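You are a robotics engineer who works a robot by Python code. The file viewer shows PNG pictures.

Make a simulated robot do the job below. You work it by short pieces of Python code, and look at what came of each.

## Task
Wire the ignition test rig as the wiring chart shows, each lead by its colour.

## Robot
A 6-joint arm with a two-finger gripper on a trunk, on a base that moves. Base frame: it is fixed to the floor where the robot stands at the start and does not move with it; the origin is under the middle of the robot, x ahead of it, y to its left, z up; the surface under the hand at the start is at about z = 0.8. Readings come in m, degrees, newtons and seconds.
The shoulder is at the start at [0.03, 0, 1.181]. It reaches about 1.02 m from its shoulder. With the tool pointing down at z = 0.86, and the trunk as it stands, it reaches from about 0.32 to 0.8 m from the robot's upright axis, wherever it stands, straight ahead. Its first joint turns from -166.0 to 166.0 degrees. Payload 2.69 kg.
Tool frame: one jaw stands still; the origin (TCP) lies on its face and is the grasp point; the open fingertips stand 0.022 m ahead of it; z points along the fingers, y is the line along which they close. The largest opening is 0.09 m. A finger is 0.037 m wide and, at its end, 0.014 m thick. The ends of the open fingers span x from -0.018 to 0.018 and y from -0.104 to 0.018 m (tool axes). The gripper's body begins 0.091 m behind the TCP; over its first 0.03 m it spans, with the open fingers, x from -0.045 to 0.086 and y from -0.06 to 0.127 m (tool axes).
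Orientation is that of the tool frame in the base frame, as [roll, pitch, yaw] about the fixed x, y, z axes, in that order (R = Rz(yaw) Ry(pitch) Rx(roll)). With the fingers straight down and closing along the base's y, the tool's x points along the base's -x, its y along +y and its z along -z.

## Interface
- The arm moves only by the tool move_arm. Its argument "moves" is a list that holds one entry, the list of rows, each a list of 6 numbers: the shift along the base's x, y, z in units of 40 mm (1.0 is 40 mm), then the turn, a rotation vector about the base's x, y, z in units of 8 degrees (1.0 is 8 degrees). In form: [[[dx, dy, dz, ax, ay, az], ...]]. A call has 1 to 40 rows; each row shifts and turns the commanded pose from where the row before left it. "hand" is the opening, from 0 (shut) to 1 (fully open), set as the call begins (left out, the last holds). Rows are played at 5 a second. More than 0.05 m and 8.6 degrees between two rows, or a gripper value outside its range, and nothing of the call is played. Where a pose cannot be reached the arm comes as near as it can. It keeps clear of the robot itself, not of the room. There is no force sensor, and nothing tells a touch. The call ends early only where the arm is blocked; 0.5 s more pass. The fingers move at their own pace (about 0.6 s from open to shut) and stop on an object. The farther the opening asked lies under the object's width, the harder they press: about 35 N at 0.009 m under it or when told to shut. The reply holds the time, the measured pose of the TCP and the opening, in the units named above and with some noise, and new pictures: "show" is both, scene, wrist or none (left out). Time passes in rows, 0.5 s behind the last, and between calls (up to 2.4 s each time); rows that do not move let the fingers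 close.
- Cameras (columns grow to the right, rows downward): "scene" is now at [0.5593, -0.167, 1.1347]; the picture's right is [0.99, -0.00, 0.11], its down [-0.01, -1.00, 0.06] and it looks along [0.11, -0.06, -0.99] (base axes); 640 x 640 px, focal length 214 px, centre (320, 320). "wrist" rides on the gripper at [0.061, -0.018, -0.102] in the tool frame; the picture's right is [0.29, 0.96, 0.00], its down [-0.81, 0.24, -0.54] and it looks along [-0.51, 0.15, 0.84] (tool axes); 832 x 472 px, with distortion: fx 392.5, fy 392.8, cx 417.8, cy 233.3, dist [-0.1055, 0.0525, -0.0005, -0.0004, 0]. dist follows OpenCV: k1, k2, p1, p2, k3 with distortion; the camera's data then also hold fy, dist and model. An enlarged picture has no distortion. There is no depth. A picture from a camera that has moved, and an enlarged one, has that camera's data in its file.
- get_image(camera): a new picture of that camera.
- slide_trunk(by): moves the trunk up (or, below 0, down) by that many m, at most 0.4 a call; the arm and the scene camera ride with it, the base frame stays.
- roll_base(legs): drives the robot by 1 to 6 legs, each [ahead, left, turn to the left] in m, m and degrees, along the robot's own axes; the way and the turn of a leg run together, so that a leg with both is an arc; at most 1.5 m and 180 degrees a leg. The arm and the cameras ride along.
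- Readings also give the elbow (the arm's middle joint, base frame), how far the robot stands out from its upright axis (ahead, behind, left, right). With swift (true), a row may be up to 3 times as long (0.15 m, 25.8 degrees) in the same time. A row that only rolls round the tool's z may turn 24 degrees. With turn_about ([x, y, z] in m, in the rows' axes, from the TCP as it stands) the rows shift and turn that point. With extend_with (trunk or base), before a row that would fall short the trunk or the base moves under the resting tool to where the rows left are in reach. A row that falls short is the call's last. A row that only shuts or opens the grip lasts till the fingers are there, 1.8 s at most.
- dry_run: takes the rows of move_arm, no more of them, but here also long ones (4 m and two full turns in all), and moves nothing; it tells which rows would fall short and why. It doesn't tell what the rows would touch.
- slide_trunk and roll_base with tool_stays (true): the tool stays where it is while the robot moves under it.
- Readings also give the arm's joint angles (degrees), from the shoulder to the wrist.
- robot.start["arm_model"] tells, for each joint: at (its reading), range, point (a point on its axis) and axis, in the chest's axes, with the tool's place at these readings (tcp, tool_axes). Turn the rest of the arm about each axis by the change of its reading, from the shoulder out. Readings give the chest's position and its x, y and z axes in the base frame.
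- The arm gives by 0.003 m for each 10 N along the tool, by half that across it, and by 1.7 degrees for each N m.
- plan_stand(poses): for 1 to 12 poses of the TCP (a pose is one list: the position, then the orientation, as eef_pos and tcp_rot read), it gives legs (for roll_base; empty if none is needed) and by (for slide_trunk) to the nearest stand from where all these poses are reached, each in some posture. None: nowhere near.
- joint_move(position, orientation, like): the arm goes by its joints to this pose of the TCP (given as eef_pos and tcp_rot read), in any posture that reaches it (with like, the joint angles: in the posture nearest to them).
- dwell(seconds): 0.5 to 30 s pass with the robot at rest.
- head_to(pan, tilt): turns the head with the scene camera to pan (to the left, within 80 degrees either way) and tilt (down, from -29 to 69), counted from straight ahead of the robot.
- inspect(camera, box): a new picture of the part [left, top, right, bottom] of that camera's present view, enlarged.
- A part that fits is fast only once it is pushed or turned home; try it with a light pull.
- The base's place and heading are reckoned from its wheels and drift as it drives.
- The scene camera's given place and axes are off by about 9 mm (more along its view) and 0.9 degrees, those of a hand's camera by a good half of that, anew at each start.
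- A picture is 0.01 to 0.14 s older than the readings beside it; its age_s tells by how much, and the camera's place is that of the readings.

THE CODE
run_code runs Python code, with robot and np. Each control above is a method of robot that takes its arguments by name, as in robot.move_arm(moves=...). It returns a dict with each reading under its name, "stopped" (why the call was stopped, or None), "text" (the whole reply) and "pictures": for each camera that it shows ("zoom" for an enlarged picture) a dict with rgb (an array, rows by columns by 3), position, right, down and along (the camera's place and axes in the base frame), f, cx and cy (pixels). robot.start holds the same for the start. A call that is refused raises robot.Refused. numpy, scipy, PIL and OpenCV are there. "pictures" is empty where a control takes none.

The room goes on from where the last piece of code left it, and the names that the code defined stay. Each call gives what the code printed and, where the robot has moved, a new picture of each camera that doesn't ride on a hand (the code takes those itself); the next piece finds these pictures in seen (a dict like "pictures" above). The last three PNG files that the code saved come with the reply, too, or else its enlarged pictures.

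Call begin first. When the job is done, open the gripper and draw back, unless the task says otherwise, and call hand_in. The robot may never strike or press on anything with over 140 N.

Request:
begin()

```text
The code runs in /workdir/runs/start0.
t: 0.0
eef_pos: [0.5473, -0.2761, 1.0756]
tcp_rot: [179.9, -0.1, -180.0]
grip_width: 0.0902
joint angles: [28.1, 33.0, 0.0, 92.4, 0.0, 54.5, -28.1]
elbow: [0.2538, -0.1188, 1.5001]
trunk travel left (down, up): [-0.25, 0.29]
robot x, y, heading: [-0.0004, 0.0003, -0.1]
stands out: [0.608, 0.27, 0.27, 0.383]
chest position: [0.0048, -0.0023, 1.1811]
chest axes: [[1.0, 0.0, -0.003], [0.0, 1.0, 0.0014], [0.003, -0.0014, 1.0]]
head pan, tilt: [-6.6, 3.3]
at 0 s; pictures: scene
```

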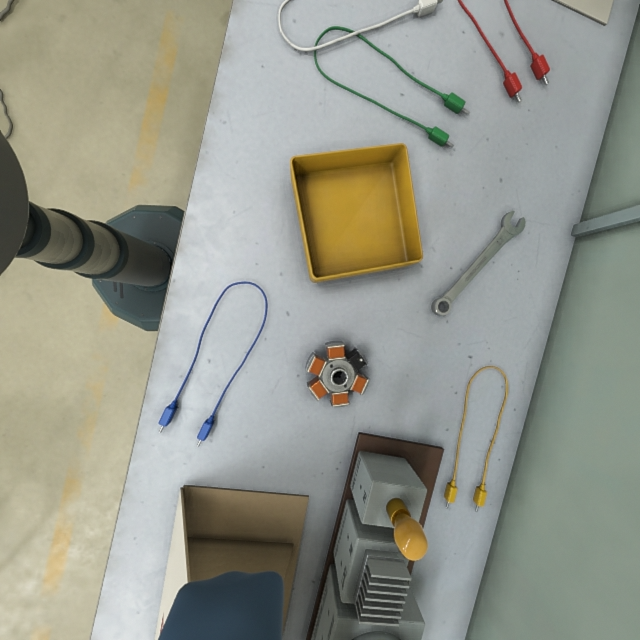

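```python
import json
for k,v in robot.start.items():
    if k!='pictures': print(k, v)
for k,p in robot.start['pictures'].items():
    print(k,{a:b for a,b in p.items() if a!='rgb'})
from PIL import Image
r=robot.get_image(camera='wrist')
print(r['text'])
p=r['pictures']['wrist']
print({a:b for a,b in p.items() if a!='rgb'})
Image.fromarray(p['rgb']).save('w.png')
```

```text
stopped None
text t: 0.0
eef_pos: [0.5473, -0.2761, 1.0756]
tcp_rot: [179.9, -0.1, -180.0]
grip_width: 0.0902
joint angles: [28.1, 33.0, 0.0, 92.4, 0.0, 54.5, -28.1]
elbow: [0.2538, -0.1188, 1.5001]
trunk travel left (down, up): [-0.25, 0.29]
robot x, y, heading: [-0.0004, 0.0003, -0.1]
stands out: [0.608, 0.27, 0.27, 0.383]
chest position: [0.0048, -0.0023, 1.1811]
chest axes: [[1.0, 0.0, -0.003], [0.0, 1.0, 0.0014], [0.003, -0.0014, 1.0]]
head pan, tilt: [-6.6, 3.3]
t 0.0
eef_pos [0.5473, -0.2761, 1.0756]
tcp_rot [179.9, -0.1, -180.0]
grip_width 0.0902
joint angles [28.1, 33.0, 0.0, 92.4, 0.0, 54.5, -28.1]
elbow [0.2538, -0.1188, 1.5001]
trunk travel left (down, up) [-0.25, 0.29]
robot x, y, heading [-0.0004, 0.0003, -0.1]
stands out [0.608, 0.27, 0.27, 0.383]
chest position [0.0048, -0.0023, 1.1811]
chest axes [[1.0, 0.0, -0.003], [0.0, 1.0, 0.0014], [0.003, -0.0014, 1.0]]
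head pan, tilt [-6.6, 3.3]
arm_model {'at': [28.12, 32.99, 0.0, 92.38, 0.03, 54.52, -28.14], 'range': [[-164.0, 164.0], [-84.0, 118.0], [0.0, 0.0], [2.0, 147.0], [-164.0, 164.0], [-115.0, 115.0], [-172.0, 172.0]], 'point': [[0.027, 0.0014, -0.1724], [0.0265, 0.0017, 0.0008], [0.0846, -0.0294, 0.103], [0.2495, -0.1176, 0.3203], [0.356, -0.1745, 0.2836], [0.5395, -0.2725, 0.1369], [0.5399, -0.2727, 0.0669]], 'axis': [[0.003, -0.0014, -1.0], [0.4713, 0.882, 0.0002], [0.0, 0.0, 0.0], [0.4713, 0.882, 0.0002], [0.7209, -0.3851, -0.5762], [0.4716, 0.8818, 0.0006], [0.005, -0.0019, -1.0]], 'slides': [False, False, False, False, False, False, False], 'tcp': [0.5407, -0.273, -0.1011], 'tool_axes': [[-1.0, 0.0, -0.005], [0.0, 1.0, -0.0019], [0.005, -0.0019, -1.0]]}
scene {'position': array([ 0.5593, -0.167 ,  1.1347]), 'right': array([ 9.934e-01, -1.000e-04,  1.144e-01]), 'down': array([-0.0065, -0.9984,  0.0555]), 'along': array([ 0.1142, -0.0558, -0.9919]), 'f': 214.5, 'cx': 320.0, 'cy': 320.0, 'age_s': 0.1}
wrist {'position': array([ 0.4869, -0.2944,  1.1776]), 'right': array([-0.2883,  0.9576,  0.0016]), 'down': array([0.8096, 0.2428, 0.5344]), 'along': array([ 0.5113,  0.1554, -0.8453]), 'f': 392.5, 'cx': 417.8, 'cy': 233.3, 'fy': 392.8, 'dist': array([-0.1055,  0.0525, -0.0005, -0.0004,  0.    ]), 'model': 'radial', 'age_s': 0.104}
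taken
{'position': array([ 0.4869, -0.2944,  1.1776]), 'right': array([-0.2883,  0.9576,  0.0016]), 'down': array([0.8096, 0.2428, 0.5344]), 'along': array([ 0.5113,  0.1554, -0.8453]), 'f': 392.5, 'cx': 417.8, 'cy': 233.3, 'fy': 392.8, 'dist': array([-0.1055,  0.0525, -0.0005, -0.0004,  0.    ]), 'model': 'radial', 'age_s': 0.104}
at 0 s; pictures: w.png
```

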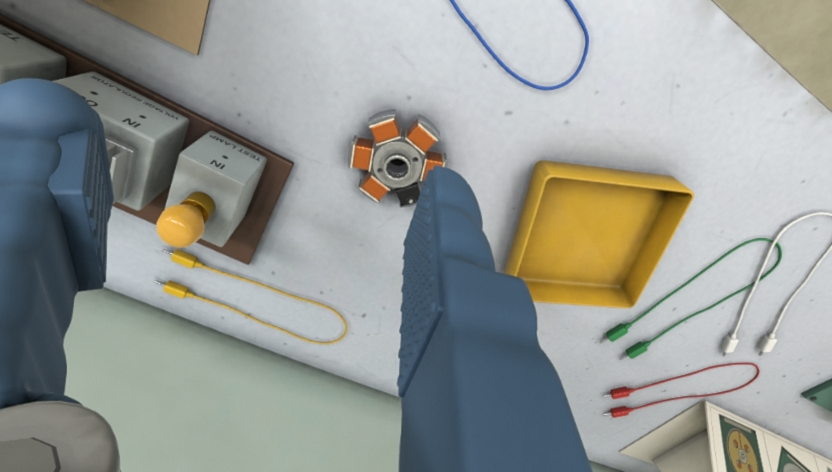

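```python
def save(p,name): Image.fromarray(p['rgb']).save(name)
def info(p): return {a:(np.round(b,4).tolist() if hasattr(b,'shape') else b) for a,b in p.items() if a!='rgb'}
r=robot.head_to(pan=-6.6,tilt=-25)
print(r['text']); p=r['pictures']['scene']; print(info(p)); save(p,'a.png')
r=robot.head_to(pan=30,tilt=3)
print(r['text']); p=r['pictures']['scene']; print(info(p)); save(p,'b.png')
```

```text
t: 1.3
eef_pos: [0.5474, -0.2762, 1.0751]
tcp_rot: [179.9, -0.1, -180.0]
grip_width: 0.0902
joint angles: [28.1, 33.1, 0.0, 92.3, 0.1, 54.6, -28.2]
elbow: [0.2538, -0.1188, 1.5001]
trunk travel left (down, up): [-0.25, 0.29]
robot x, y, heading: [-0.0004, 0.0003, -0.1]
stands out: [0.608, 0.27, 0.27, 0.383]
chest position: [0.0048, -0.0022, 1.1811]
chest axes: [[1.0, 0.0, -0.003], [0.0, 1.0, 0.0014], [0.003, -0.0014, 1.0]]
head pan, tilt: [-6.6, -25.0]
{'position': [0.5571, -0.1202, 1.1557], 'right': [0.9936, -0.0002, 0.1134], 'down': [0.048, -0.9053, -0.422], 'along': [0.1027, 0.4247, -0.8995], 'f': 214.5, 'cx': 320.0, 'cy': 320.0, 'age_s': 0.093}
t: 2.8
eef_pos: [0.5475, -0.2762, 1.0751]
tcp_rot: [179.9, -0.1, -180.0]
grip_width: 0.0902
joint angles: [28.1, 33.1, 0.0, 92.3, 0.1, 54.6, -28.2]
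elbow: [0.2538, -0.1188, 1.5001]
trunk travel left (down, up): [-0.25, 0.29]
robot x, y, heading: [-0.0004, 0.0003, -0.1]
stands out: [0.608, 0.27, 0.27, 0.383]
chest position: [0.0048, -0.0022, 1.1811]
chest axes: [[1.0, 0.0, -0.003], [0.0, 1.0, 0.0014], [0.003, -0.0014, 1.0]]
head pan, tilt: [30.0, 3.0]
{'position': [0.4956, -0.1668, 1.1477], 'right': [0.8651, 0.001, -0.5016], 'down': [0.0268, -0.9987, 0.0441], 'along': [-0.5009, -0.0516, -0.864], 'f': 214.5, 'cx': 320.0, 'cy': 320.0, 'age_s': 0.087}
at 3 s; pictures: scene, a.png, b.png
```

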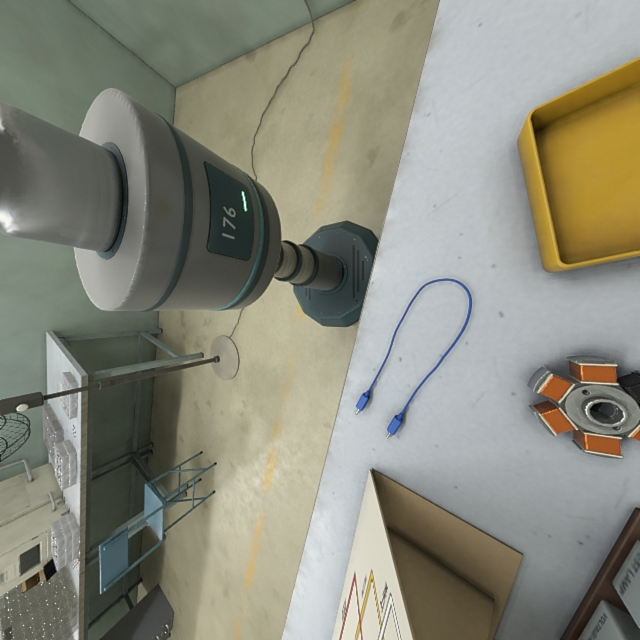

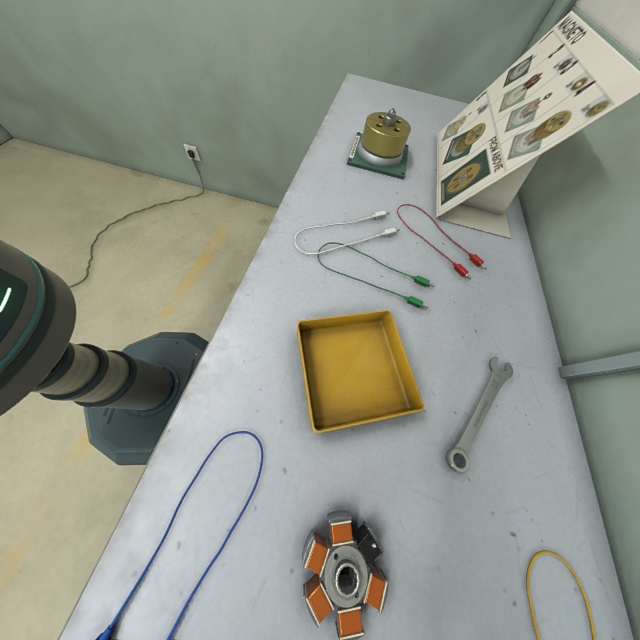

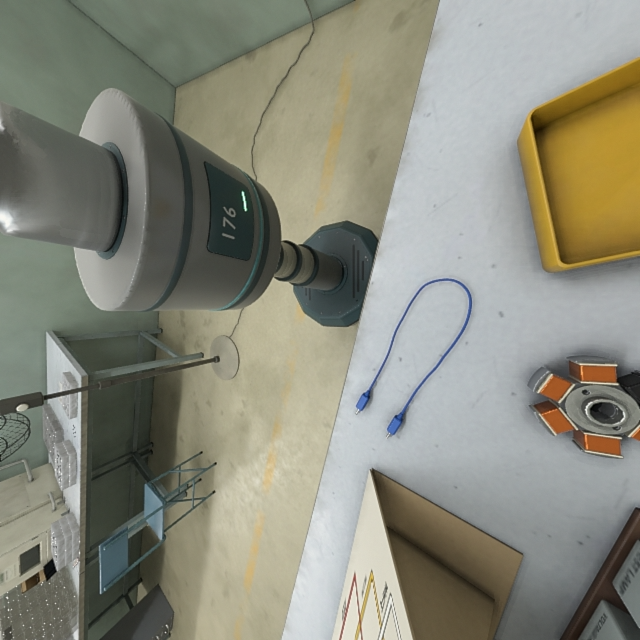

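```python
r=robot.head_to(pan=0,tilt=45)
p=r['pictures']['scene']; print(info(p)); save(p,'a.png')
r=robot.head_to(pan=30,tilt=45)
p=r['pictures']['scene']; print(info(p)); save(p,'b.png')
```

```text
{'position': [0.5476, -0.2414, 1.1472], 'right': [1.0, 0.0, -0.0021], 'down': [0.0015, -0.7079, 0.7063], 'along': [-0.0015, -0.7063, -0.7079], 'f': 214.5, 'cx': 320.0, 'cy': 320.0, 'age_s': 0.107}
{'position': [0.5023, -0.2414, 1.1595], 'right': [0.8645, 0.001, -0.5027], 'down': [0.3558, -0.7076, 0.6105], 'along': [-0.3551, -0.7066, -0.612], 'f': 214.5, 'cx': 320.0, 'cy': 320.0, 'age_s': 0.088}
at 6 s; pictures: scene, a.png, b.png
```

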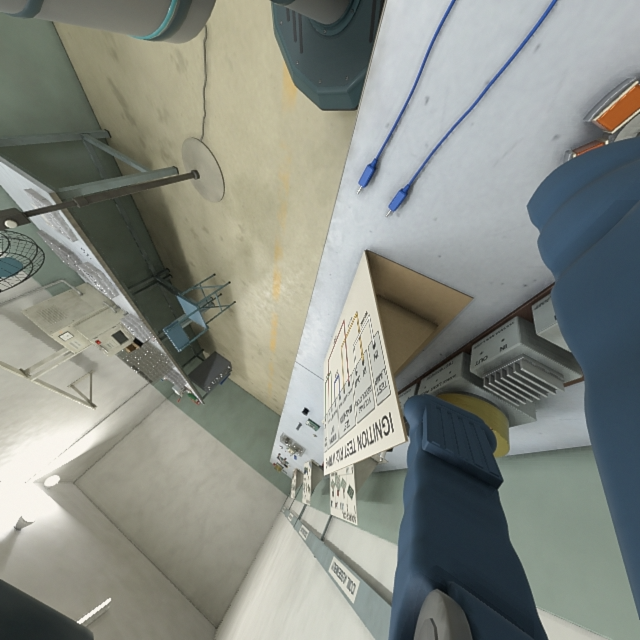

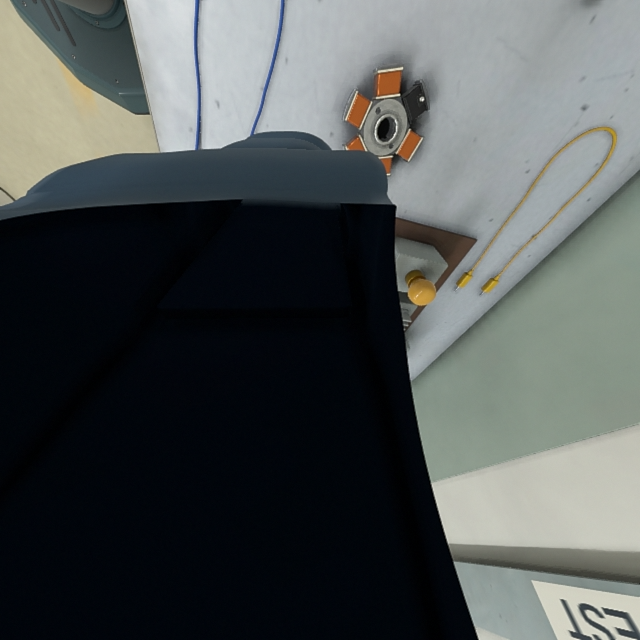

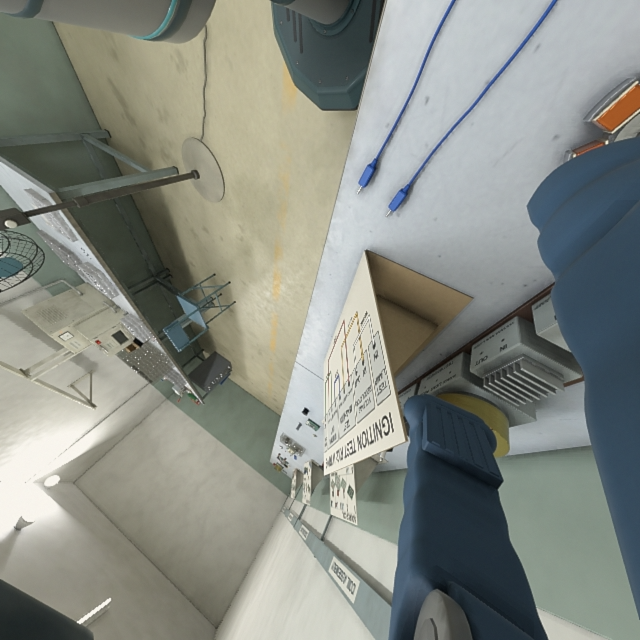

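```python
import cv2
from scipy.spatial.transform import Rotation as Rot
np.set_printoptions(precision=4,suppress=True)
def ray(p,u,v):
    if p.get('dist') is not None:
        K=np.array([[p['f'],0,p['cx']],[0,p.get('fy',p['f']),p['cy']],[0,0,1.]])
        xy=cv2.undistortPoints(np.array([[[u,v]]],float),K,np.array(p['dist'],float)).ravel()
    else:
        xy=np.array([(u-p['cx'])/p['f'],(v-p['cy'])/p.get('fy',p['f'])])
    d=np.array(p['along'])+xy[0]*np.array(p['right'])+xy[1]*np.array(p['down'])
    return np.array(p['position']),d/np.linalg.norm(d)
def onz(p,u,v,z):
    o,d=ray(p,u,v); return o+d*(z-o[2])/d[2]
def proj(p,X):
    X=np.atleast_2d(X)-np.array(p['position'])
    c=np.stack([X@p['right'],X@p['down'],X@p['along']],1)
    K=np.array([[p['f'],0,p['cx']],[0,p.get('fy',p['f']),p['cy']],[0,0,1.]])
    D=np.array(p['dist'],float) if p.get('dist') is not None else np.zeros(5)
    return cv2.projectPoints(c,np.zeros(3),np.zeros(3),K,D)[0].reshape(-1,2).squeeze()
def tri(obs):
    A=np.zeros((3,3));b=np.zeros(3);rs=[]
    for p,u,v in obs:
        o,d=ray(p,u,v);M=np.eye(3)-np.outer(d,d);A+=M;b+=M@o;rs.append((o,M))
    X=np.linalg.solve(A,b)
    return X,[round(float(np.linalg.norm(M@(X-o))),4) for o,M in rs]
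def Rm(rpy): return Rot.from_euler('xyz',rpy,degrees=True)
S={'pos':np.array(robot.start['eef_pos']),'R':Rm(robot.start['tcp_rot'])}
last={}
def upd(r):
    global last
    last=r
    return r
def brief(r):
    print('t',r['t'],'pos',r['eef_pos'],'rot',r['tcp_rot'],'grip',r['grip_width'],'J',r['joint angles'],'stopped',r['stopped'])
def rows_to(p0,R0,p1,R1,step=0.03,astep=7):
    dp=np.array(p1)-p0; rv=(R1*R0.inv()).as_rotvec(degrees=True)
    n=int(max(1,np.ceil(np.linalg.norm(dp)/step),np.ceil(np.linalg.norm(rv)/astep)))
    return [list(dp/n/0.04)+list(rv/n/8)]*n
p0=robot.start['pictures']['scene']
for nm,(u,v) in dict(edge1=(232,0),edge2=(93,640),back1=(625,0),back2=(465,640),chartfoot=(183,486),chartfoot2=(308,496),rig1=(359,433),rig2=(442,448),blue1=(168,413),blue2=(206,428),y1=(451,492),y2=(480,495),g1=(455,103),g2=(438,136),r1=(512,83),r2=(540,67),w1=(428,7),stator=(339,376)).items():
    print(nm,onz(p0,u,v,0.8))
r=robot.head_to(pan=0,tilt=0)
r=robot.move_arm(moves=[rows_to(S['pos'],S['R'],S['pos']+[-0.05,0,0.2],S['R'])],show='both')
print(r['text'])
print(info(r['pictures']['scene']))
save(r['pictures']['wrist'],'w.png')
```

```text
edge1 [0.4747 0.2608 0.8   ]
edge2 [ 0.2517 -0.669   0.8   ]
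back1 [1.1231 0.3591 0.8   ]
back2 [ 0.8716 -0.7888  0.8   ]
chartfoot [ 0.3873 -0.4383  0.8   ]
chartfoot2 [ 0.578  -0.4744  0.8   ]
rig1 [ 0.6628 -0.3737  0.8   ]
rig2 [ 0.8122 -0.411   0.8   ]
blue1 [ 0.3702 -0.3229  0.8   ]
blue2 [ 0.4231 -0.3494  0.8   ]
y1 [ 0.8323 -0.4937  0.8   ]
y2 [ 0.8896 -0.5052  0.8   ]
g1 [0.8151 0.1602 0.8   ]
g2 [0.7876 0.1074 0.8   ]
r1 [0.915  0.2016 0.8   ]
r2 [0.9655 0.2324 0.8   ]
w1 [0.765  0.2949 0.8   ]
stator [ 0.6287 -0.2765  0.8   ]
t: 9.6
eef_pos: [0.4979, -0.2716, 1.2756]
tcp_rot: [179.9, -0.1, -180.0]
grip_width: 0.0902
joint angles: [30.2, 18.0, 0.0, 84.0, 0.0, 78.0, -30.3]
elbow: [0.1702, -0.0812, 1.5556]
joints allow a turn about the tool's z of: [200.0, -140.0]
trunk travel left (down, up): [-0.25, 0.29]
robot x, y, heading: [-0.0004, 0.0003, -0.1]
stands out: [0.551, 0.27, 0.27, 0.379]
chest position: [0.0022, -0.0012, 1.1806]
chest axes: [[1.0, 0.0, -0.0024], [0.0, 1.0, 0.0011], [0.0024, -0.0011, 1.0]]
head pan, tilt: [-0.1, 0.0]
{'position': [0.4978, -0.1572, 1.3361], 'right': [1.0, 0.0001, -0.0006], 'down': [0.0001, -1.0, -0.0016], 'along': [-0.0006, 0.0016, -1.0], 'f': 214.5, 'cx': 320.0, 'cy': 320.0, 'age_s': 0.086}
at 10 s; pictures: scene, w.png
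```

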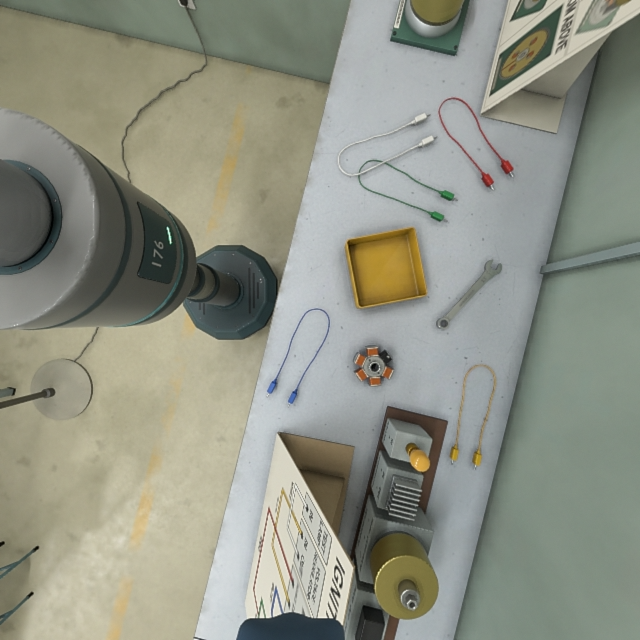

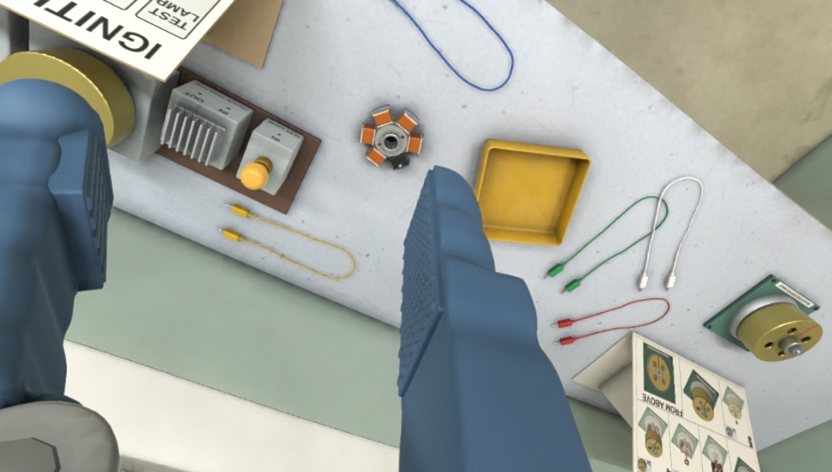

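```python
ps=r['pictures']['scene'];pw=r['pictures']['wrist']
print('chart top',tri([(ps,357,566),(pw,165,81)]))
print('rig corner',tri([(ps,387,406),(pw,321,139)]))
print('rig corner2',tri([(ps,447,420),(pw,286,214)]))
print('lamp',tri([(ps,420,463),(pw,254,176)]))
print('stator',tri([(ps,374,367),(pw,391,142),(p0,339,376)]))
print('yellow',tri([(ps,455,455),(pw,241,212),(p0,451,492)]))
print('chartfoot',tri([(ps,353,446),(pw,263,68),(p0,308,496)]))
print('chartfoot',tri([(ps,278,432),(p0,183,486)]))
S['pos']=S['pos']+[-0.05,0,0.2]
```

```text
chart top (array([ 0.5443, -0.458 ,  1.0741]), [0.0016, 0.0016])
rig corner (array([ 0.6696, -0.376 ,  0.7894]), [0.0015, 0.0015])
rig corner2 (array([ 0.8255, -0.4143,  0.7827]), [0.0006, 0.0006])
lamp (array([ 0.6905, -0.4321,  0.9224]), [0.0003, 0.0003])
stator (array([ 0.6274, -0.2697,  0.8245]), [0.0017, 0.0054, 0.0039])
yellow (array([ 0.8258, -0.4844,  0.8109]), [0.002, 0.0011, 0.0019])
chartfoot (array([ 0.5801, -0.4676,  0.8087]), [0.0021, 0.0046, 0.0027])
chartfoot (array([ 0.3947, -0.4283,  0.8134]), [0.001, 0.001])
at 10 s; pictures: none, as the robot has not moved
```

```python
def go(pos=None,R=None,hand=None,show=None,step=0.03,astep=7,pad=0,quiet=False,**kw):
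    p1=S['pos'].copy() if pos is None else np.array(pos,float)
    R1=S['R'] if R is None else R
    rows=rows_to(S['pos'],S['R'],p1,R1,step,astep)+[[0]*6]*pad
    r=None
    for i in range(0,len(rows),40):
        a=dict(moves=[rows[i:i+40]],**kw)
        if hand is not None: a['hand']=hand
        if show and i+40>=len(rows): a['show']=show
        r=robot.move_arm(**a); upd(r)
        if r['stopped']:
            print('STOPPED',r['text']); 
            S['pos']=np.array(r['eef_pos']);S['R']=Rm(r['tcp_rot'])
            return r
    S['pos']=p1;S['R']=R1
    if not quiet:
        brief(r); print('  err mm',np.round((np.array(r['eef_pos'])-p1)*1000,1),'deg',np.round((Rm(r['tcp_rot'])*R1.inv()).as_rotvec(degrees=True),2))
    return r
r=go([0.22,-0.68,1.25])
r=robot.head_to(pan=-45,tilt=0)
p=r['pictures']['scene']; print(info(p))
```

```text
t 13.7 pos [0.2178, -0.6809, 1.2505] rot [179.9, -0.1, -180.0] grip 0.0902 J [74.6, 49.1, 0.0, 35.3, 0.0, 95.6, -74.7] stopped None
  err mm [-2.2 -0.9  0.5] deg [0. 0. 0.]
{'position': [0.2904, -0.5661, 1.3418], 'right': [0.7098, -0.0015, 0.7044], 'down': [0.0001, -1.0, -0.0022], 'along': [0.7044, 0.0016, -0.7098], 'f': 214.5, 'cx': 320.0, 'cy': 320.0, 'age_s': 0.098}
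at 15 s; pictures: scene
```

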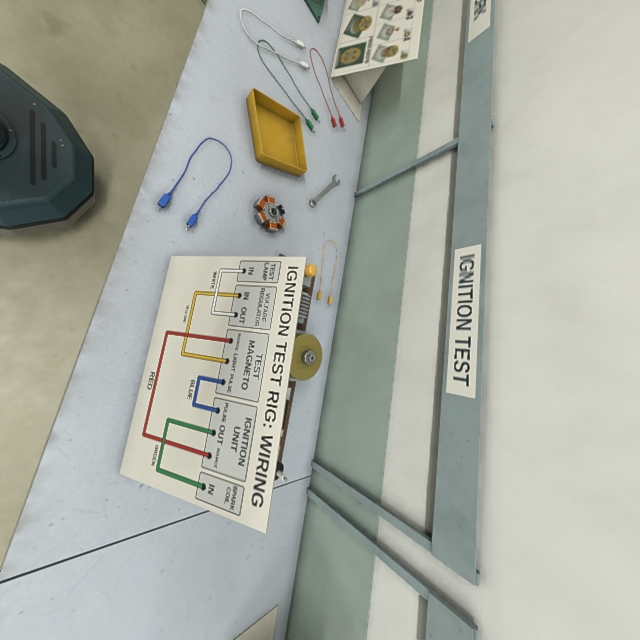

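```python
pchart=p
def zoom(cam,box,name=None,rot=0):
    r=robot.inspect(camera=cam,box=list(box)); z=r['pictures']['zoom']
    if name: Image.fromarray(np.rot90(z['rgb'],rot)).save(name)
    return z
z=zoom('scene',[70,245,370,545],'a.png',1); print(info(z),z['rgb'].shape)
z=zoom('scene',[150,250,300,400],'b.png',1)
z=zoom('scene',[130,370,280,520],'c.png',1)
```

```text
{'position': [0.2904, -0.5661, 1.3418], 'right': [0.7098, -0.0015, 0.7044], 'down': [0.0001, -1.0, -0.0022], 'along': [0.7044, 0.0016, -0.7098], 'f': 457.5, 'cx': 533.3, 'cy': 160.0, 'age_s': 0.098} (640, 640, 3)
at 15 s; pictures: a.png, b.png, c.png
```

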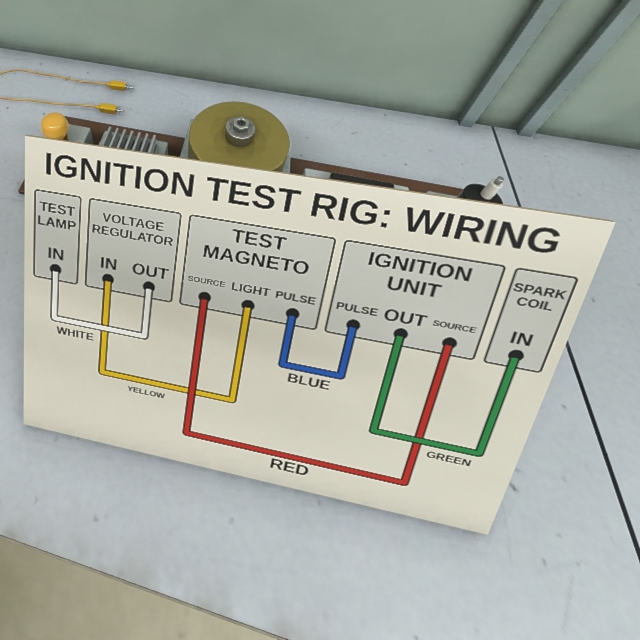

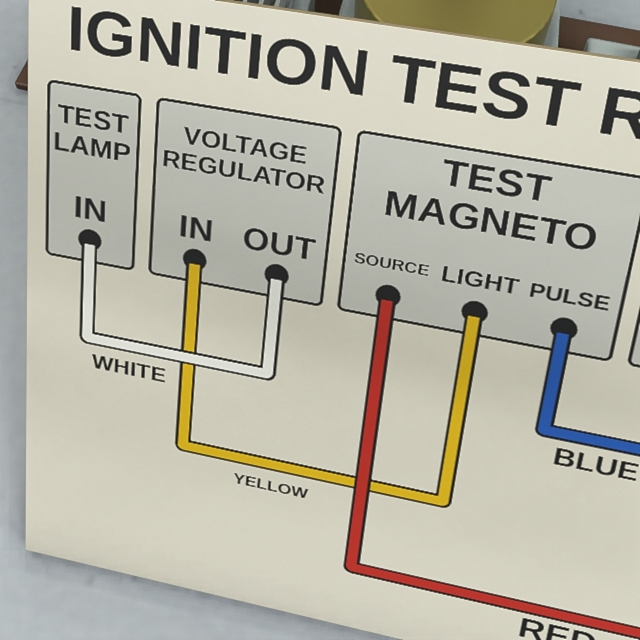

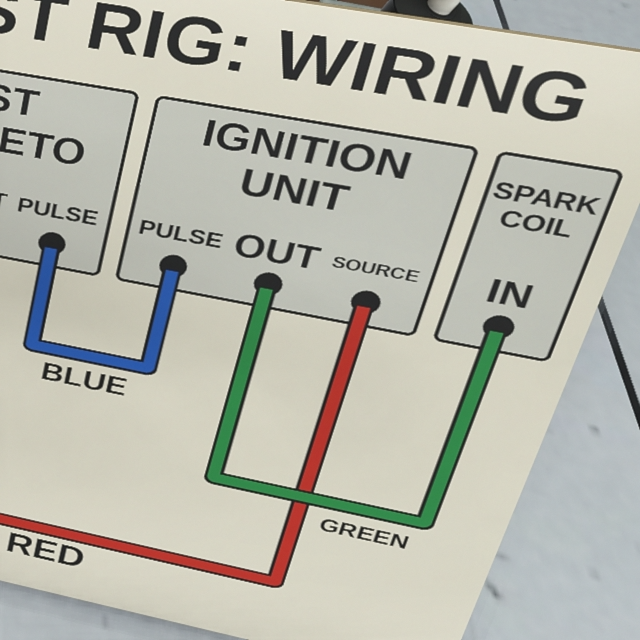

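```python
r=robot.head_to(pan=10,tilt=0)
p=r['pictures']['scene']; pfloor=p; print(info(p))
```

```text
{'position': [0.1998, -0.566, 1.3136], 'right': [0.9843, 0.0005, -0.1764], 'down': [0.0001, -1.0, -0.0022], 'along': [-0.1764, 0.0022, -0.9843], 'f': 214.5, 'cx': 320.0, 'cy': 320.0, 'age_s': 0.102}
at 17 s; pictures: scene
```

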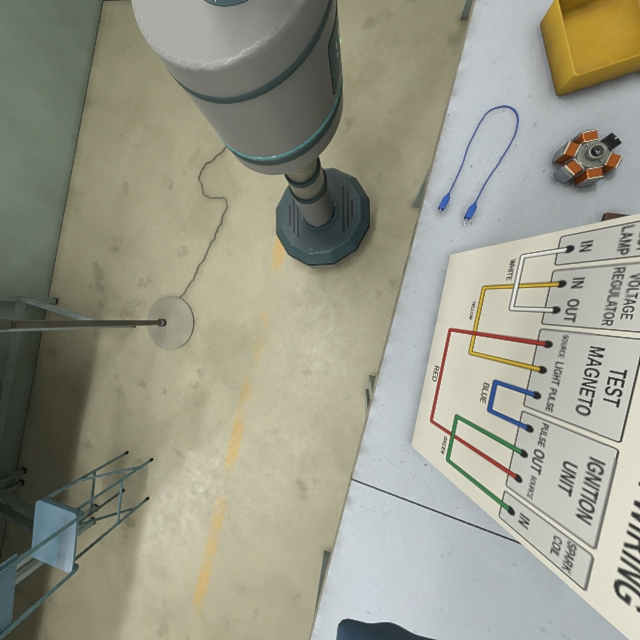

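```python
e1=onz(pfloor,471,0,0.8);e2=onz(pfloor,312,640,0.8);print(e1,e2,np.degrees(np.arctan2(e1[0]-e2[0],e1[1]-e2[1])))
r=robot.head_to(pan=0,tilt=0)
r=go([0.38,-0.45,1.3]); r=go([0.5,-0.1,1.3])
r=robot.roll_base(legs=[[0,0,-13.3],[0.04,-0.5,0]]); print(r['text'])
```

```text
[0.4398 0.1285 0.8   ] [ 0.0883 -1.3459  0.8   ] 13.407743106074392
t 20.4 pos [0.3777, -0.4495, 1.3019] rot [-179.9, -0.2, 179.9] grip 0.0902 J [52.2, 22.0, 0.0, 74.1, -0.2, 83.8, -52.2] stopped None
  err mm [-2.3  0.5  1.9] deg [-0.2  0.1 -0.1]
t 24.2 pos [0.4997, -0.1003, 1.3011] rot [179.9, 0.0, -180.0] grip 0.0902 J [12.2, 8.9, 0.0, 92.3, 0.1, 78.8, -12.2] stopped None
  err mm [-0.3 -0.3  1.1] deg [ 0.  -0.1  0. ]
t: 28.0
eef_pos: [0.3831, -0.7115, 1.3034]
tcp_rot: [179.9, 0.0, 166.9]
grip_width: 0.0902
joint angles: [12.1, 8.9, 0.0, 92.3, 0.1, 78.8, -12.1]
elbow: [0.0421, -0.5525, 1.5761]
trunk travel left (down, up): [-0.25, 0.29]
robot x, y, heading: [-0.0803, -0.4974, -13.1]
stands out: [0.546, 0.27, 0.27, 0.27]
chest position: [-0.077, -0.5026, 1.1805]
chest axes: [[0.9739, -0.2272, -0.0022], [0.2272, 0.9739, 0.0001], [0.0021, -0.0006, 1.0]]
head pan, tilt: [0.1, 0.0]
at 28 s; pictures: scene
```

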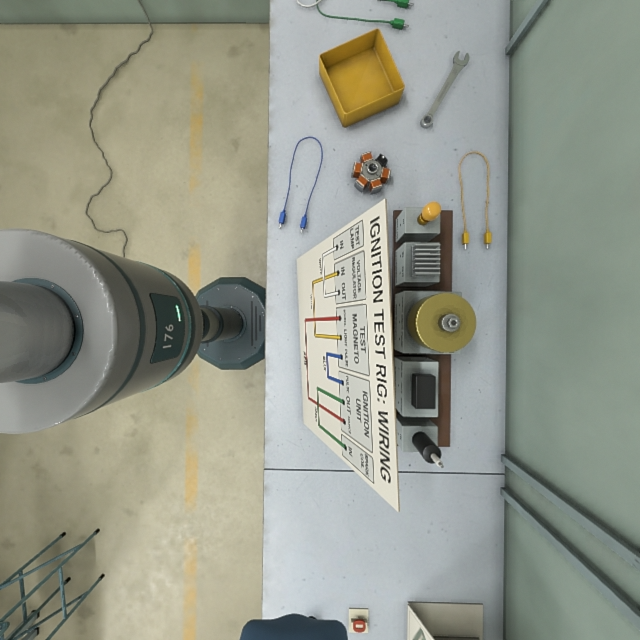

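```python
TH=-13.4
RB=Rot.from_euler('z',TH,degrees=True)
def W(p): return RB.apply(np.array(p,float))
def B(p): return RB.inv().apply(np.array(p,float))
RDOWN=Rm([180,0,180])
def RT(yaw=0,pitch=0,roll=0):  # in bench frame: yaw about z, pitch about u, roll about n
    return RB*Rot.from_euler('z',yaw,degrees=True)*Rot.from_euler('y',pitch,degrees=True)*Rot.from_euler('x',roll,degrees=True)*RDOWN
def sync(r):
    upd(r); S['pos']=np.array(r['eef_pos']);S['R']=Rm(r['tcp_rot'])
sync(r); pov=r['pictures']['scene']
print(B(S['pos']))
def gob(p,R=None,**k): return go(W(p),R,**k)
def pic(cam,name=None):
    p=robot.get_image(camera=cam)['pictures'][cam]
    if name: save(p,name)
    return p
r=gob([0.68,-0.55,1.2],RT(),show='both')
pA=r['pictures']['scene'];wA=r['pictures']['wrist'];save(wA,'w.png')
zA=zoom('scene',[230,200,470,440],'a.png',1)
print(B(pA['position']))
```

```text
[ 0.5376 -0.6033  1.3034]
t 30.4 pos [0.5373, -0.6935, 1.1986] rot [179.9, 0.0, 166.9] grip 0.0902 J [4.4, 30.7, 0.0, 76.1, 0.1, 73.2, -4.5] stopped None
  err mm [ 3.3 -0.9 -1.4] deg [ 0.1  -0.02  0.3 ]
[ 0.6818 -0.4355  1.2596]
at 30 s; pictures: scene, w.png, a.png
```

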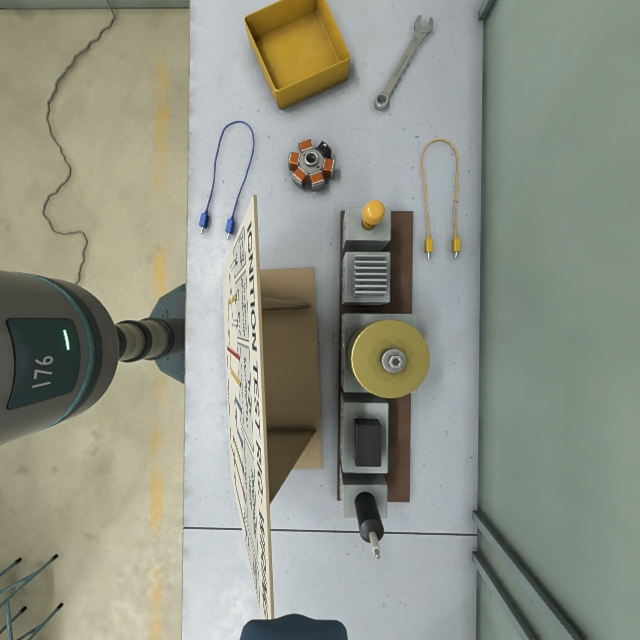

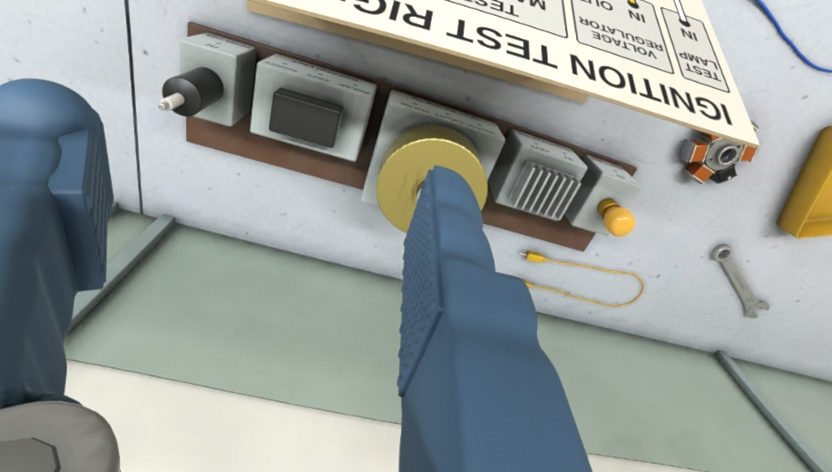

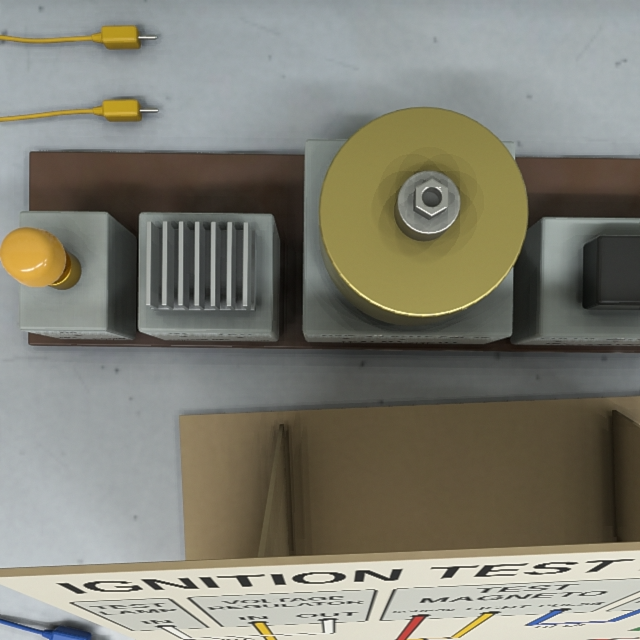

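```python
r=robot.head_to(pan=0,tilt=25); save(r['pictures']['scene'],'a.png'); pA2=r['pictures']['scene']
w=pic('wrist','w.png')
r=robot.head_to(pan=0,tilt=0)
r=gob([0.68,-0.15,1.2],RT(),show='both')
pB=r['pictures']['scene'];wB=r['pictures']['wrist'];save(wB,'w2.png')
```

```text
t 36.9 pos [0.6275, -0.3052, 1.1984] rot [180.0, 0.0, 166.9] grip 0.0902 J [-29.8, 47.7, 0.0, 45.8, 0.0, 86.4, 29.8] stopped None
  err mm [ 0.8 -1.7 -1.6] deg [0.  0.  0.3]
at 37 s; pictures: scene, a.png, w.png, w2.png
```

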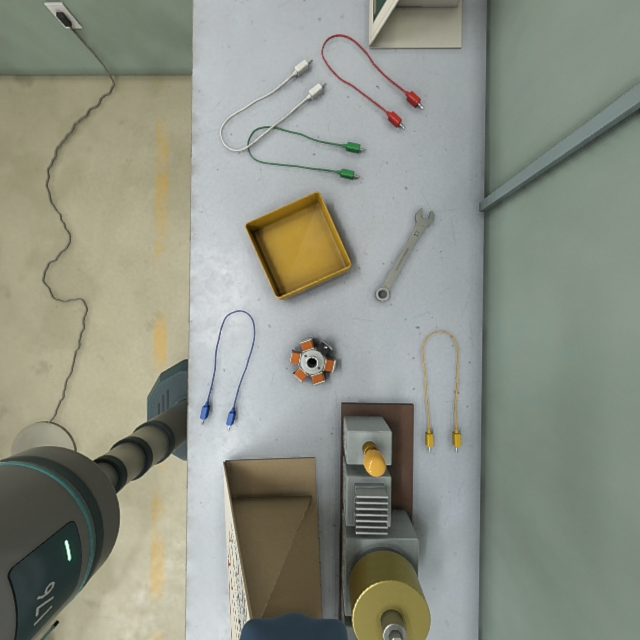

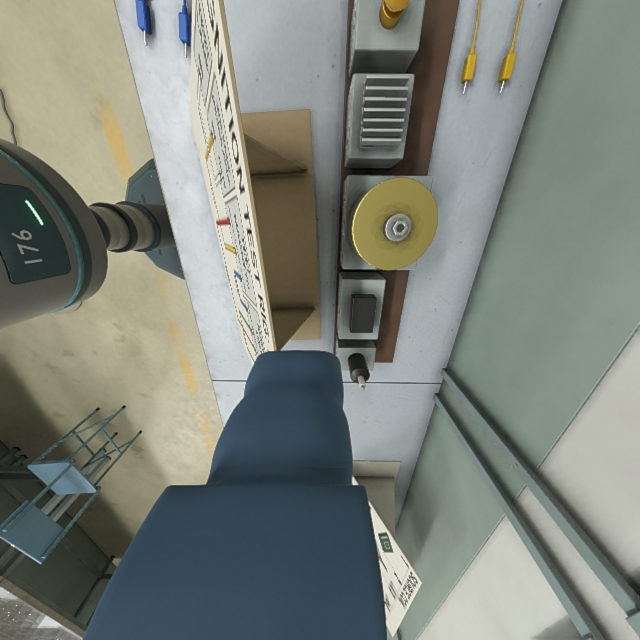

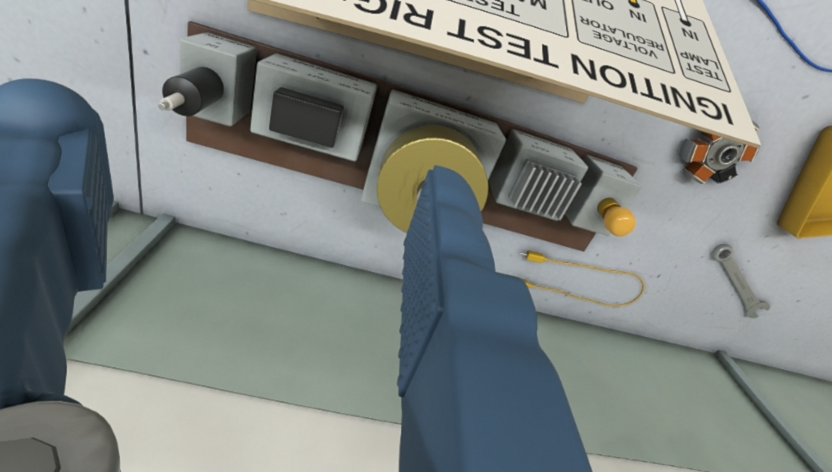

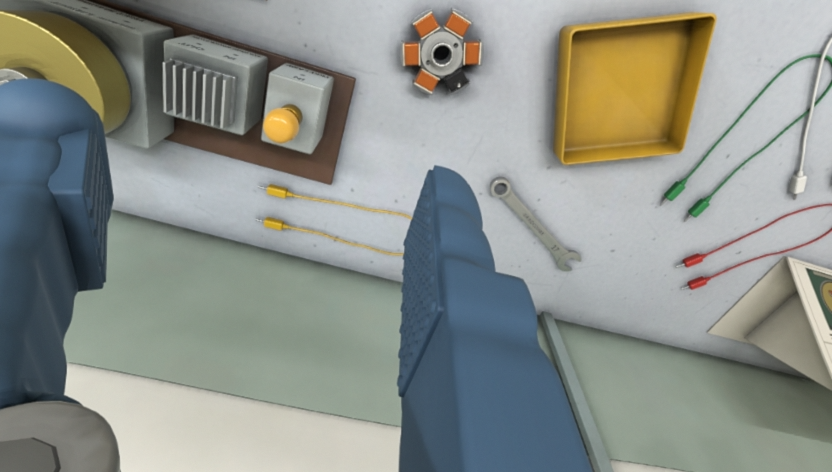

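```python
for i in range(4):
    p=pic('wrist'); print(p['position'],p['along'],p['right'])
views=[]
def grab(r=None):
    d=dict(scene=pic('scene'),wrist=pic('wrist'))
    views.append(d); return d
views.append(dict(scene=pB,wrist=wB))
poses=[([0.6,-0.1,1.17],RT(0,0,0)),([0.55,-0.05,1.17],RT(30,0,0)),([0.6,0.0,1.17],RT(-35,0,0)),([0.62,-0.1,1.17],RT(0,15,0)),([0.55,-0.1,1.17],RT(0,-15,0)),
([0.6,-0.05,1.17],RT(0,0,20)),([0.6,-0.15,1.17],RT(0,0,-20)),([0.62,-0.12,1.17],RT(-70,10,0)),([0.58,-0.1,1.17],RT(60,10,0)),([0.55,-0.05,1.05],RT(0,10,0)),([0.55,-0.05,1.05],RT(-40,10,0))]
for P,Rr in poses:
    r=gob(P,Rr,pad=2); grab()
r=gob([0.56,-0.13,1.1],RT(-20,0,0),pad=2); d=grab(); save(d['wrist'],'w.png')
```

```text
[ 0.5648 -0.3087  1.3031] [ 0.5332  0.0352 -0.8453] [-0.0633  0.998   0.0017]
[ 0.5648 -0.3087  1.3031] [ 0.5332  0.0352 -0.8453] [-0.0633  0.998   0.0017]
[ 0.5648 -0.3087  1.3031] [ 0.5332  0.0352 -0.8453] [-0.0633  0.998   0.0017]
[ 0.5648 -0.3087  1.3031] [ 0.5332  0.0352 -0.8453] [-0.0633  0.998   0.0017]
t 38.5 pos [0.56, -0.2379, 1.1691] rot [180.0, 0.0, 166.9] grip 0.0902 J [-37.0, 40.2, 0.0, 64.4, 0.0, 75.3, 37.0] stopped None
  err mm [-0.5 -1.6 -0.9] deg [0.  0.  0.3]
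t 40.0 pos [0.5239, -0.1779, 1.1686] rot [-179.9, -0.4, -163.5] grip 0.0902 J [-43.1, 39.3, 0.0, 66.0, 0.1, 74.7, 13.4] stopped None
  err mm [ 0.5 -1.8 -1.4] deg [-0.21  0.35 -0.1 ]
t 42.6 pos [0.5853, -0.1401, 1.1687] rot [180.0, -0.4, 131.5] grip 0.0902 J [-43.2, 54.6, 0.0, 37.6, 0.2, 87.7, 78.5] stopped None
  err mm [ 1.6 -1.1 -1.3] deg [ 0.3   0.27 -0.1 ]
t 44.3 pos [0.5809, -0.2417, 1.1685] rot [-179.8, -15.2, 166.8] grip 0.0902 J [-33.2, 54.9, 0.0, 38.1, 8.3, 99.6, 33.8] stopped None
  err mm [ 1.  -0.7 -1.5] deg [-0.14  0.24  0.25]
t 46.1 pos [0.5108, -0.2275, 1.1672] rot [-179.8, 15.0, 166.5] grip 0.0902 J [-43.7, 27.6, 0.0, 87.4, -12.9, 54.8, 50.7] stopped None
  err mm [-1.1 -2.8 -2.8] deg [-0.19  0.04 -0.15]
t 47.6 pos [0.574, -0.1894, 1.1668] rot [159.9, -0.2, 166.8] grip 0.0902 J [-34.7, 37.6, 0.0, 71.4, 19.1, 60.6, 26.8] stopped None
  err mm [ 1.9 -1.7 -3.2] deg [0.14 0.17 0.2 ]
t 49.5 pos [0.5498, -0.2866, 1.1686] rot [-160.0, 0.1, 166.9] grip 0.0902 J [-39.1, 43.7, 0.0, 60.2, -15.4, 89.0, 41.3] stopped None
  err mm [ 0.9 -1.6 -1.4] deg [-0.02 -0.1   0.3 ]
t 52.4 pos [0.576, -0.2614, 1.1682] rot [-179.9, -10.2, 96.4] grip 0.0902 J [-31.1, 39.3, 0.0, 66.6, 10.4, 72.1, 98.5] stopped None
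  err mm [ 0.7 -1.  -1.8] deg [ 0.19  0.12 -0.18]
t 56.7 pos [0.5407, -0.2331, 1.1681] rot [-180.0, -10.2, -133.4] grip 0.0902 J [-39.4, 44.2, 0.0, 57.8, -3.6, 87.3, -20.0] stopped None
  err mm [-0.3 -1.4 -1.9] deg [-0.15  0.14  0.  ]
t 59.1 pos [0.5235, -0.1779, 1.049] rot [-179.8, -10.0, 166.4] grip 0.0902 J [-40.7, 49.6, 0.0, 66.4, 6.7, 71.6, 38.7] stopped None
  err mm [ 0.1 -1.8 -1. ] deg [-0.19  0.05 -0.17]
t 61.0 pos [0.5244, -0.1786, 1.0487] rot [180.0, -10.1, 126.3] grip 0.0902 J [-39.6, 45.7, 0.0, 73.9, 11.1, 62.4, 74.7] stopped None
  err mm [ 1.  -2.5 -1.3] deg [ 0.08  0.06 -0.3 ]
t 62.6 pos [0.5131, -0.2572, 1.0978] rot [-179.8, 0.0, 146.8] grip 0.0902 J [-37.2, 35.5, 0.0, 83.9, -0.1, 60.6, 57.5] stopped None
  err mm [-1.5 -1.  -2.2] deg [-0.17  0.11  0.2 ]
at 63 s; pictures: scene, w.png
```

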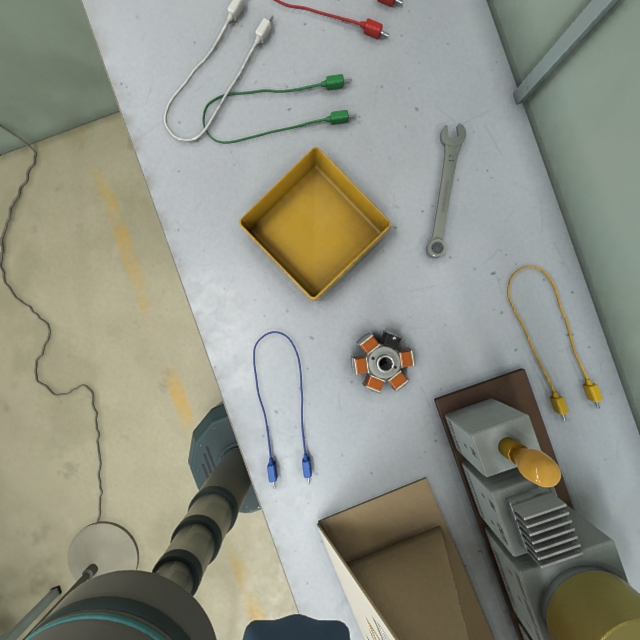

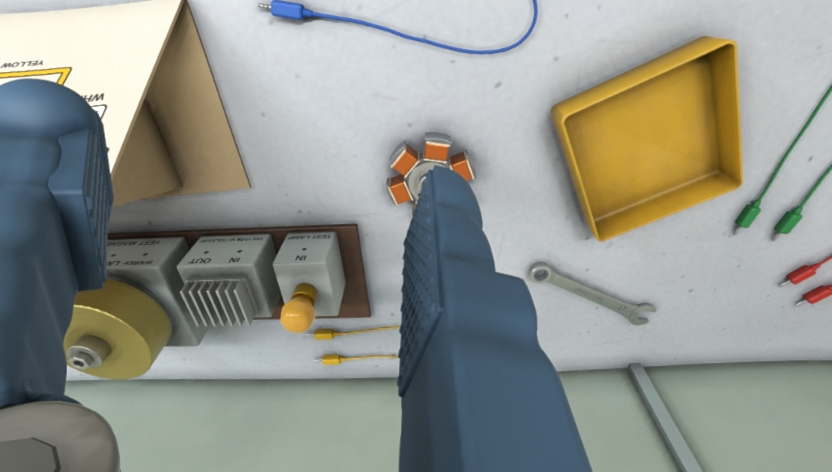

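```python
import time
from scipy.optimize import least_squares
from scipy.sparse import lil_matrix
sift=cv2.SIFT_create(nfeatures=3000,contrastThreshold=0.015)
def Kof(p): return np.array([[p['f'],0,p['cx']],[0,p.get('fy',p['f']),p['cy']],[0,0,1.]])
def normxy(p,uv):
    D=np.array(p['dist'],float) if p.get('dist') is not None else np.zeros(5)
    return cv2.undistortPointsIter(np.array(uv,float).reshape(-1,1,2),Kof(p),D,None,None,(3,30,1e-9)).reshape(-1,2)
def Rc(p):
    M=np.stack([p['right'],p['down'],p['along']],1); U,_,Vt=np.linalg.svd(M); return U@Vt
wmask=np.full((472,832),255,np.uint8)
cv2.fillPoly(wmask,[np.array([[0,70],[70,70],[125,130],[120,300],[85,400],[130,440],[130,472],[0,472]]),np.array([[430,155],[480,170],[505,265],[545,280],[605,472],[390,472],[392,240]])],0)
smask=np.full((640,640),255,np.uint8); smask[605:,230:360]=0
ims=[]
for vi,d in enumerate(views):
    for ci,c in enumerate(['wrist','scene']):
        p=d[c]; g=cv2.cvtColor(p['rgb'],cv2.COLOR_RGB2GRAY)
        kp,de=sift.detectAndCompute(g,wmask if ci==0 else smask)
        uv=np.array([k.pt for k in kp])+0.25
        de=np.sqrt(de/de.sum(1,keepdims=True))
        ims.append(dict(v=vi,c=ci,p=p,uv=uv,xy=normxy(p,uv),de=de.astype(np.float32),R=Rc(p),o=np.array(p['position'])))
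print([len(i['uv']) for i in ims])
t0=time.time()
par={}
def find(a):
    while par.setdefault(a,a)!=a: par[a]=par[par[a]];a=par[a]
    return a
nm=0
for i,a in enumerate(ims):
    da=(a['R']@np.c_[a['xy'],np.ones(len(a['xy']))].T).T
    Pa=a['o']+da*((0.81-a['o'][2])/da[:,2])[:,None]; a['P']=Pa
    b_=B(Pa); a['ok']=(da[:,2]<0)&(b_[:,0]>0.41)&(b_[:,0]<1.0)&(b_[:,1]>-0.3)&(b_[:,1]<0.55)
for i,a in enumerate(ims):
    for j in range(i+1,len(ims)):
        b=ims[j]; ia=np.where(a['ok'])[0]; ib=np.where(b['ok'])[0]
        if len(ia)<3 or len(ib)<3: continue
        Dd=np.sqrt(np.maximum(0,2-2*a['de'][ia]@b['de'][ib].T))
        G=np.linalg.norm(a['P'][ia][:,None]-b['P'][ib][None],axis=2)
        Dd[G>0.05]=1.0
        o=np.argsort(Dd,1)[:,:2]; back=np.argmin(Dd,0)
        for k in range(len(ia)):
            if Dd[k,o[k,0]]<0.35 and Dd[k,o[k,0]]<0.7*Dd[k,o[k,1]] and back[o[k,0]]==k:
                par[find((i,ia[k]))]=find((j,ib[o[k,0]])); nm+=1
tr={}
for a in list(par): tr.setdefault(find(a),[]).append(a)
tracks=[t for t in tr.values() if len(t)>=4 and len(set(x[0] for x in t))==len(t)]
print(nm,len(tracks),sum(map(len,tracks)),time.time()-t0)
```

```text
[678, 778, 752, 819, 675, 871, 744, 981, 768, 943, 918, 668, 944, 908, 782, 880, 882, 790, 490, 1095, 673, 750, 690, 719, 605, 972]
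12380 361 2322 5.633537769317627
at 63 s; pictures: none, as the robot has not moved
```

```python
def build(tracks):
    obs=np.array([(ti,i,k) for ti,t in enumerate(tracks) for i,k in t])
    return obs
def tri_rays(os,ds):
    A=np.zeros((3,3));b=np.zeros(3)
    for o,d in zip(os,ds):
        d=d/np.linalg.norm(d);M=np.eye(3)-np.outer(d,d);A+=M;b+=M@o
    return np.linalg.solve(A+1e-9*np.eye(3),b)
obs=build(tracks)
X0=np.array([tri_rays([ims[i]['o'] for i,k in t],[ims[i]['R']@np.r_[ims[i]['xy'][k],1] for i,k in t]) for t in tracks])
NV=len(views)
RR=np.array([i['R'] for i in ims]);OO=np.array([i['o'] for i in ims]);CI=np.array([i['c'] for i in ims]);VI=np.array([i['v'] for i in ims]);FF=np.array([i['p']['f'] for i in ims])
def solve(obs,X0,x0=None):
    XY=np.array([ims[i]['xy'][k] for t,i,k in obs]); ti=obs[:,0]; ii=obs[:,1]; NP=len(X0)
    def res(x):
        cal=x[:12].reshape(2,6); vp=x[12:12+6*NV].reshape(NV,6); X=x[12+6*NV:].reshape(-1,3)
        Rcal=Rot.from_rotvec(cal[:,3:]).as_matrix()[CI]; Rv=Rot.from_rotvec(vp[:,3:]).as_matrix()[VI]
        R=Rv@RR@Rcal; O=OO+np.einsum('nij,nj->ni',RR,cal[CI,:3])+vp[VI,:3]
        c=np.einsum('nji,nj->ni',R[ii],X[ti]-O[ii])
        e=(c[:,:2]/c[:,2:]-XY)*FF[ii,None]/0.4
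        return np.r_[e.ravel(),(vp/np.array([.0005]*3+[.0015]*3)).ravel(),(cal/np.array([.008]*3+[.015]*3)).ravel()]
    n=len(obs);Sp=lil_matrix((2*n+6*NV+12,12+6*NV+3*NP),dtype=int)
    for q in range(n):
        i=ii[q]; cols=list(range(6*CI[i],6*CI[i]+6))+list(range(12+6*VI[i],18+6*VI[i]))+list(range(12+6*NV+3*ti[q],15+6*NV+3*ti[q]))
        Sp[2*q,cols]=1;Sp[2*q+1,cols]=1
    for q in range(6*NV): Sp[2*n+q,12+q]=1
    for q in range(12): Sp[2*n+6*NV+q,q]=1
    if x0 is None: x0=np.r_[np.zeros(12+6*NV),X0.ravel()]
    from scipy.optimize._numdiff import approx_derivative,group_columns
    import scipy.sparse as sp, scipy.sparse.linalg as spl
    grp=group_columns(Sp); x=x0.copy()
    for it in range(25):
        f=res(x);J=approx_derivative(res,x,method='2-point',abs_step=1e-7,sparsity=(Sp,grp)).tocsr()
        en=np.linalg.norm(f[:2*n].reshape(-1,2),axis=1); sc=max(1.5,20*0.6**it)
        w=np.r_[np.repeat(1/(1+(en/sc)**2),2),np.ones(6*NV+12)]
        H=(J.T@sp.diags(w)@J+sp.eye(len(x))*10).tocsc(); x=x-spl.spsolve(H,J.T@(w*f))
    f=res(x); en=np.linalg.norm(f[:2*n].reshape(-1,2),axis=1)*0.4
    cov=np.array([spl.spsolve(H,np.eye(len(x))[q])[q] for q in range(12)])
    return x,en,np.sqrt(cov)
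t0=time.time()
x,en,sd=solve(obs,X0)
print(time.time()-t0,np.percentile(en,[25,50,75,90]))
cal=x[:12].reshape(2,6)
print(cal[:,:3]*1000,np.degrees(cal[:,3:]));print(sd.reshape(2,6)[:,:3]*1000,np.degrees(sd.reshape(2,6)[:,3:]))
vp=x[12:12+6*NV].reshape(NV,6);print(np.c_[vp[:,:3]*1000,np.degrees(vp[:,3:])].round(2))
X=x[12+6*NV:].reshape(-1,3);print(np.percentile(X[:,2],[5,15,25,35,50,75]))
```

```text
2.7969954013824463 [0.2305 0.4956 1.4975 4.1461]
[[ 0.8081 -4.5169 -0.4653]
 [ 9.7754  2.2799  8.7068]] [[-0.3673  0.029   0.0683]
 [-0.2442 -0.5833  0.4308]]
[[0.3592 0.4958 0.8026]
 [0.3946 0.4375 0.8696]] [[0.0451 0.058  0.0845]
 [0.0472 0.0409 0.0909]]
[[ 0.47  0.24 -0.05 -0.07 -0.   -0.05]
 [ 0.15  0.08 -0.02  0.01  0.04  0.05]
 [ 0.25  0.36 -0.07 -0.04  0.14  0.13]
 [-0.15 -0.02  0.38 -0.01 -0.07 -0.05]
 [-0.22 -0.21  0.4   0.02  0.01  0.02]
 [ 0.84 -0.14 -0.09  0.03  0.01  0.09]
 [-0.56 -0.67  0.31  0.14 -0.01  0.01]
 [ 0.7   0.46 -0.17 -0.   -0.04 -0.02]
 [ 0.51 -0.41 -0.25 -0.14  0.05 -0.12]
 [-0.23 -0.    0.18 -0.03  0.18  0.05]
 [-0.68 -0.66 -0.24 -0.09  0.04 -0.04]
 [-1.09  0.66  0.02 -0.14 -0.08 -0.02]
 [ 0.02  0.31 -0.39 -0.12  0.06 -0.01]]
[0.7854 0.7954 0.7982 0.7995 0.8023 0.8135]
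at 63 s; pictures: none, as the robot has not moved
```

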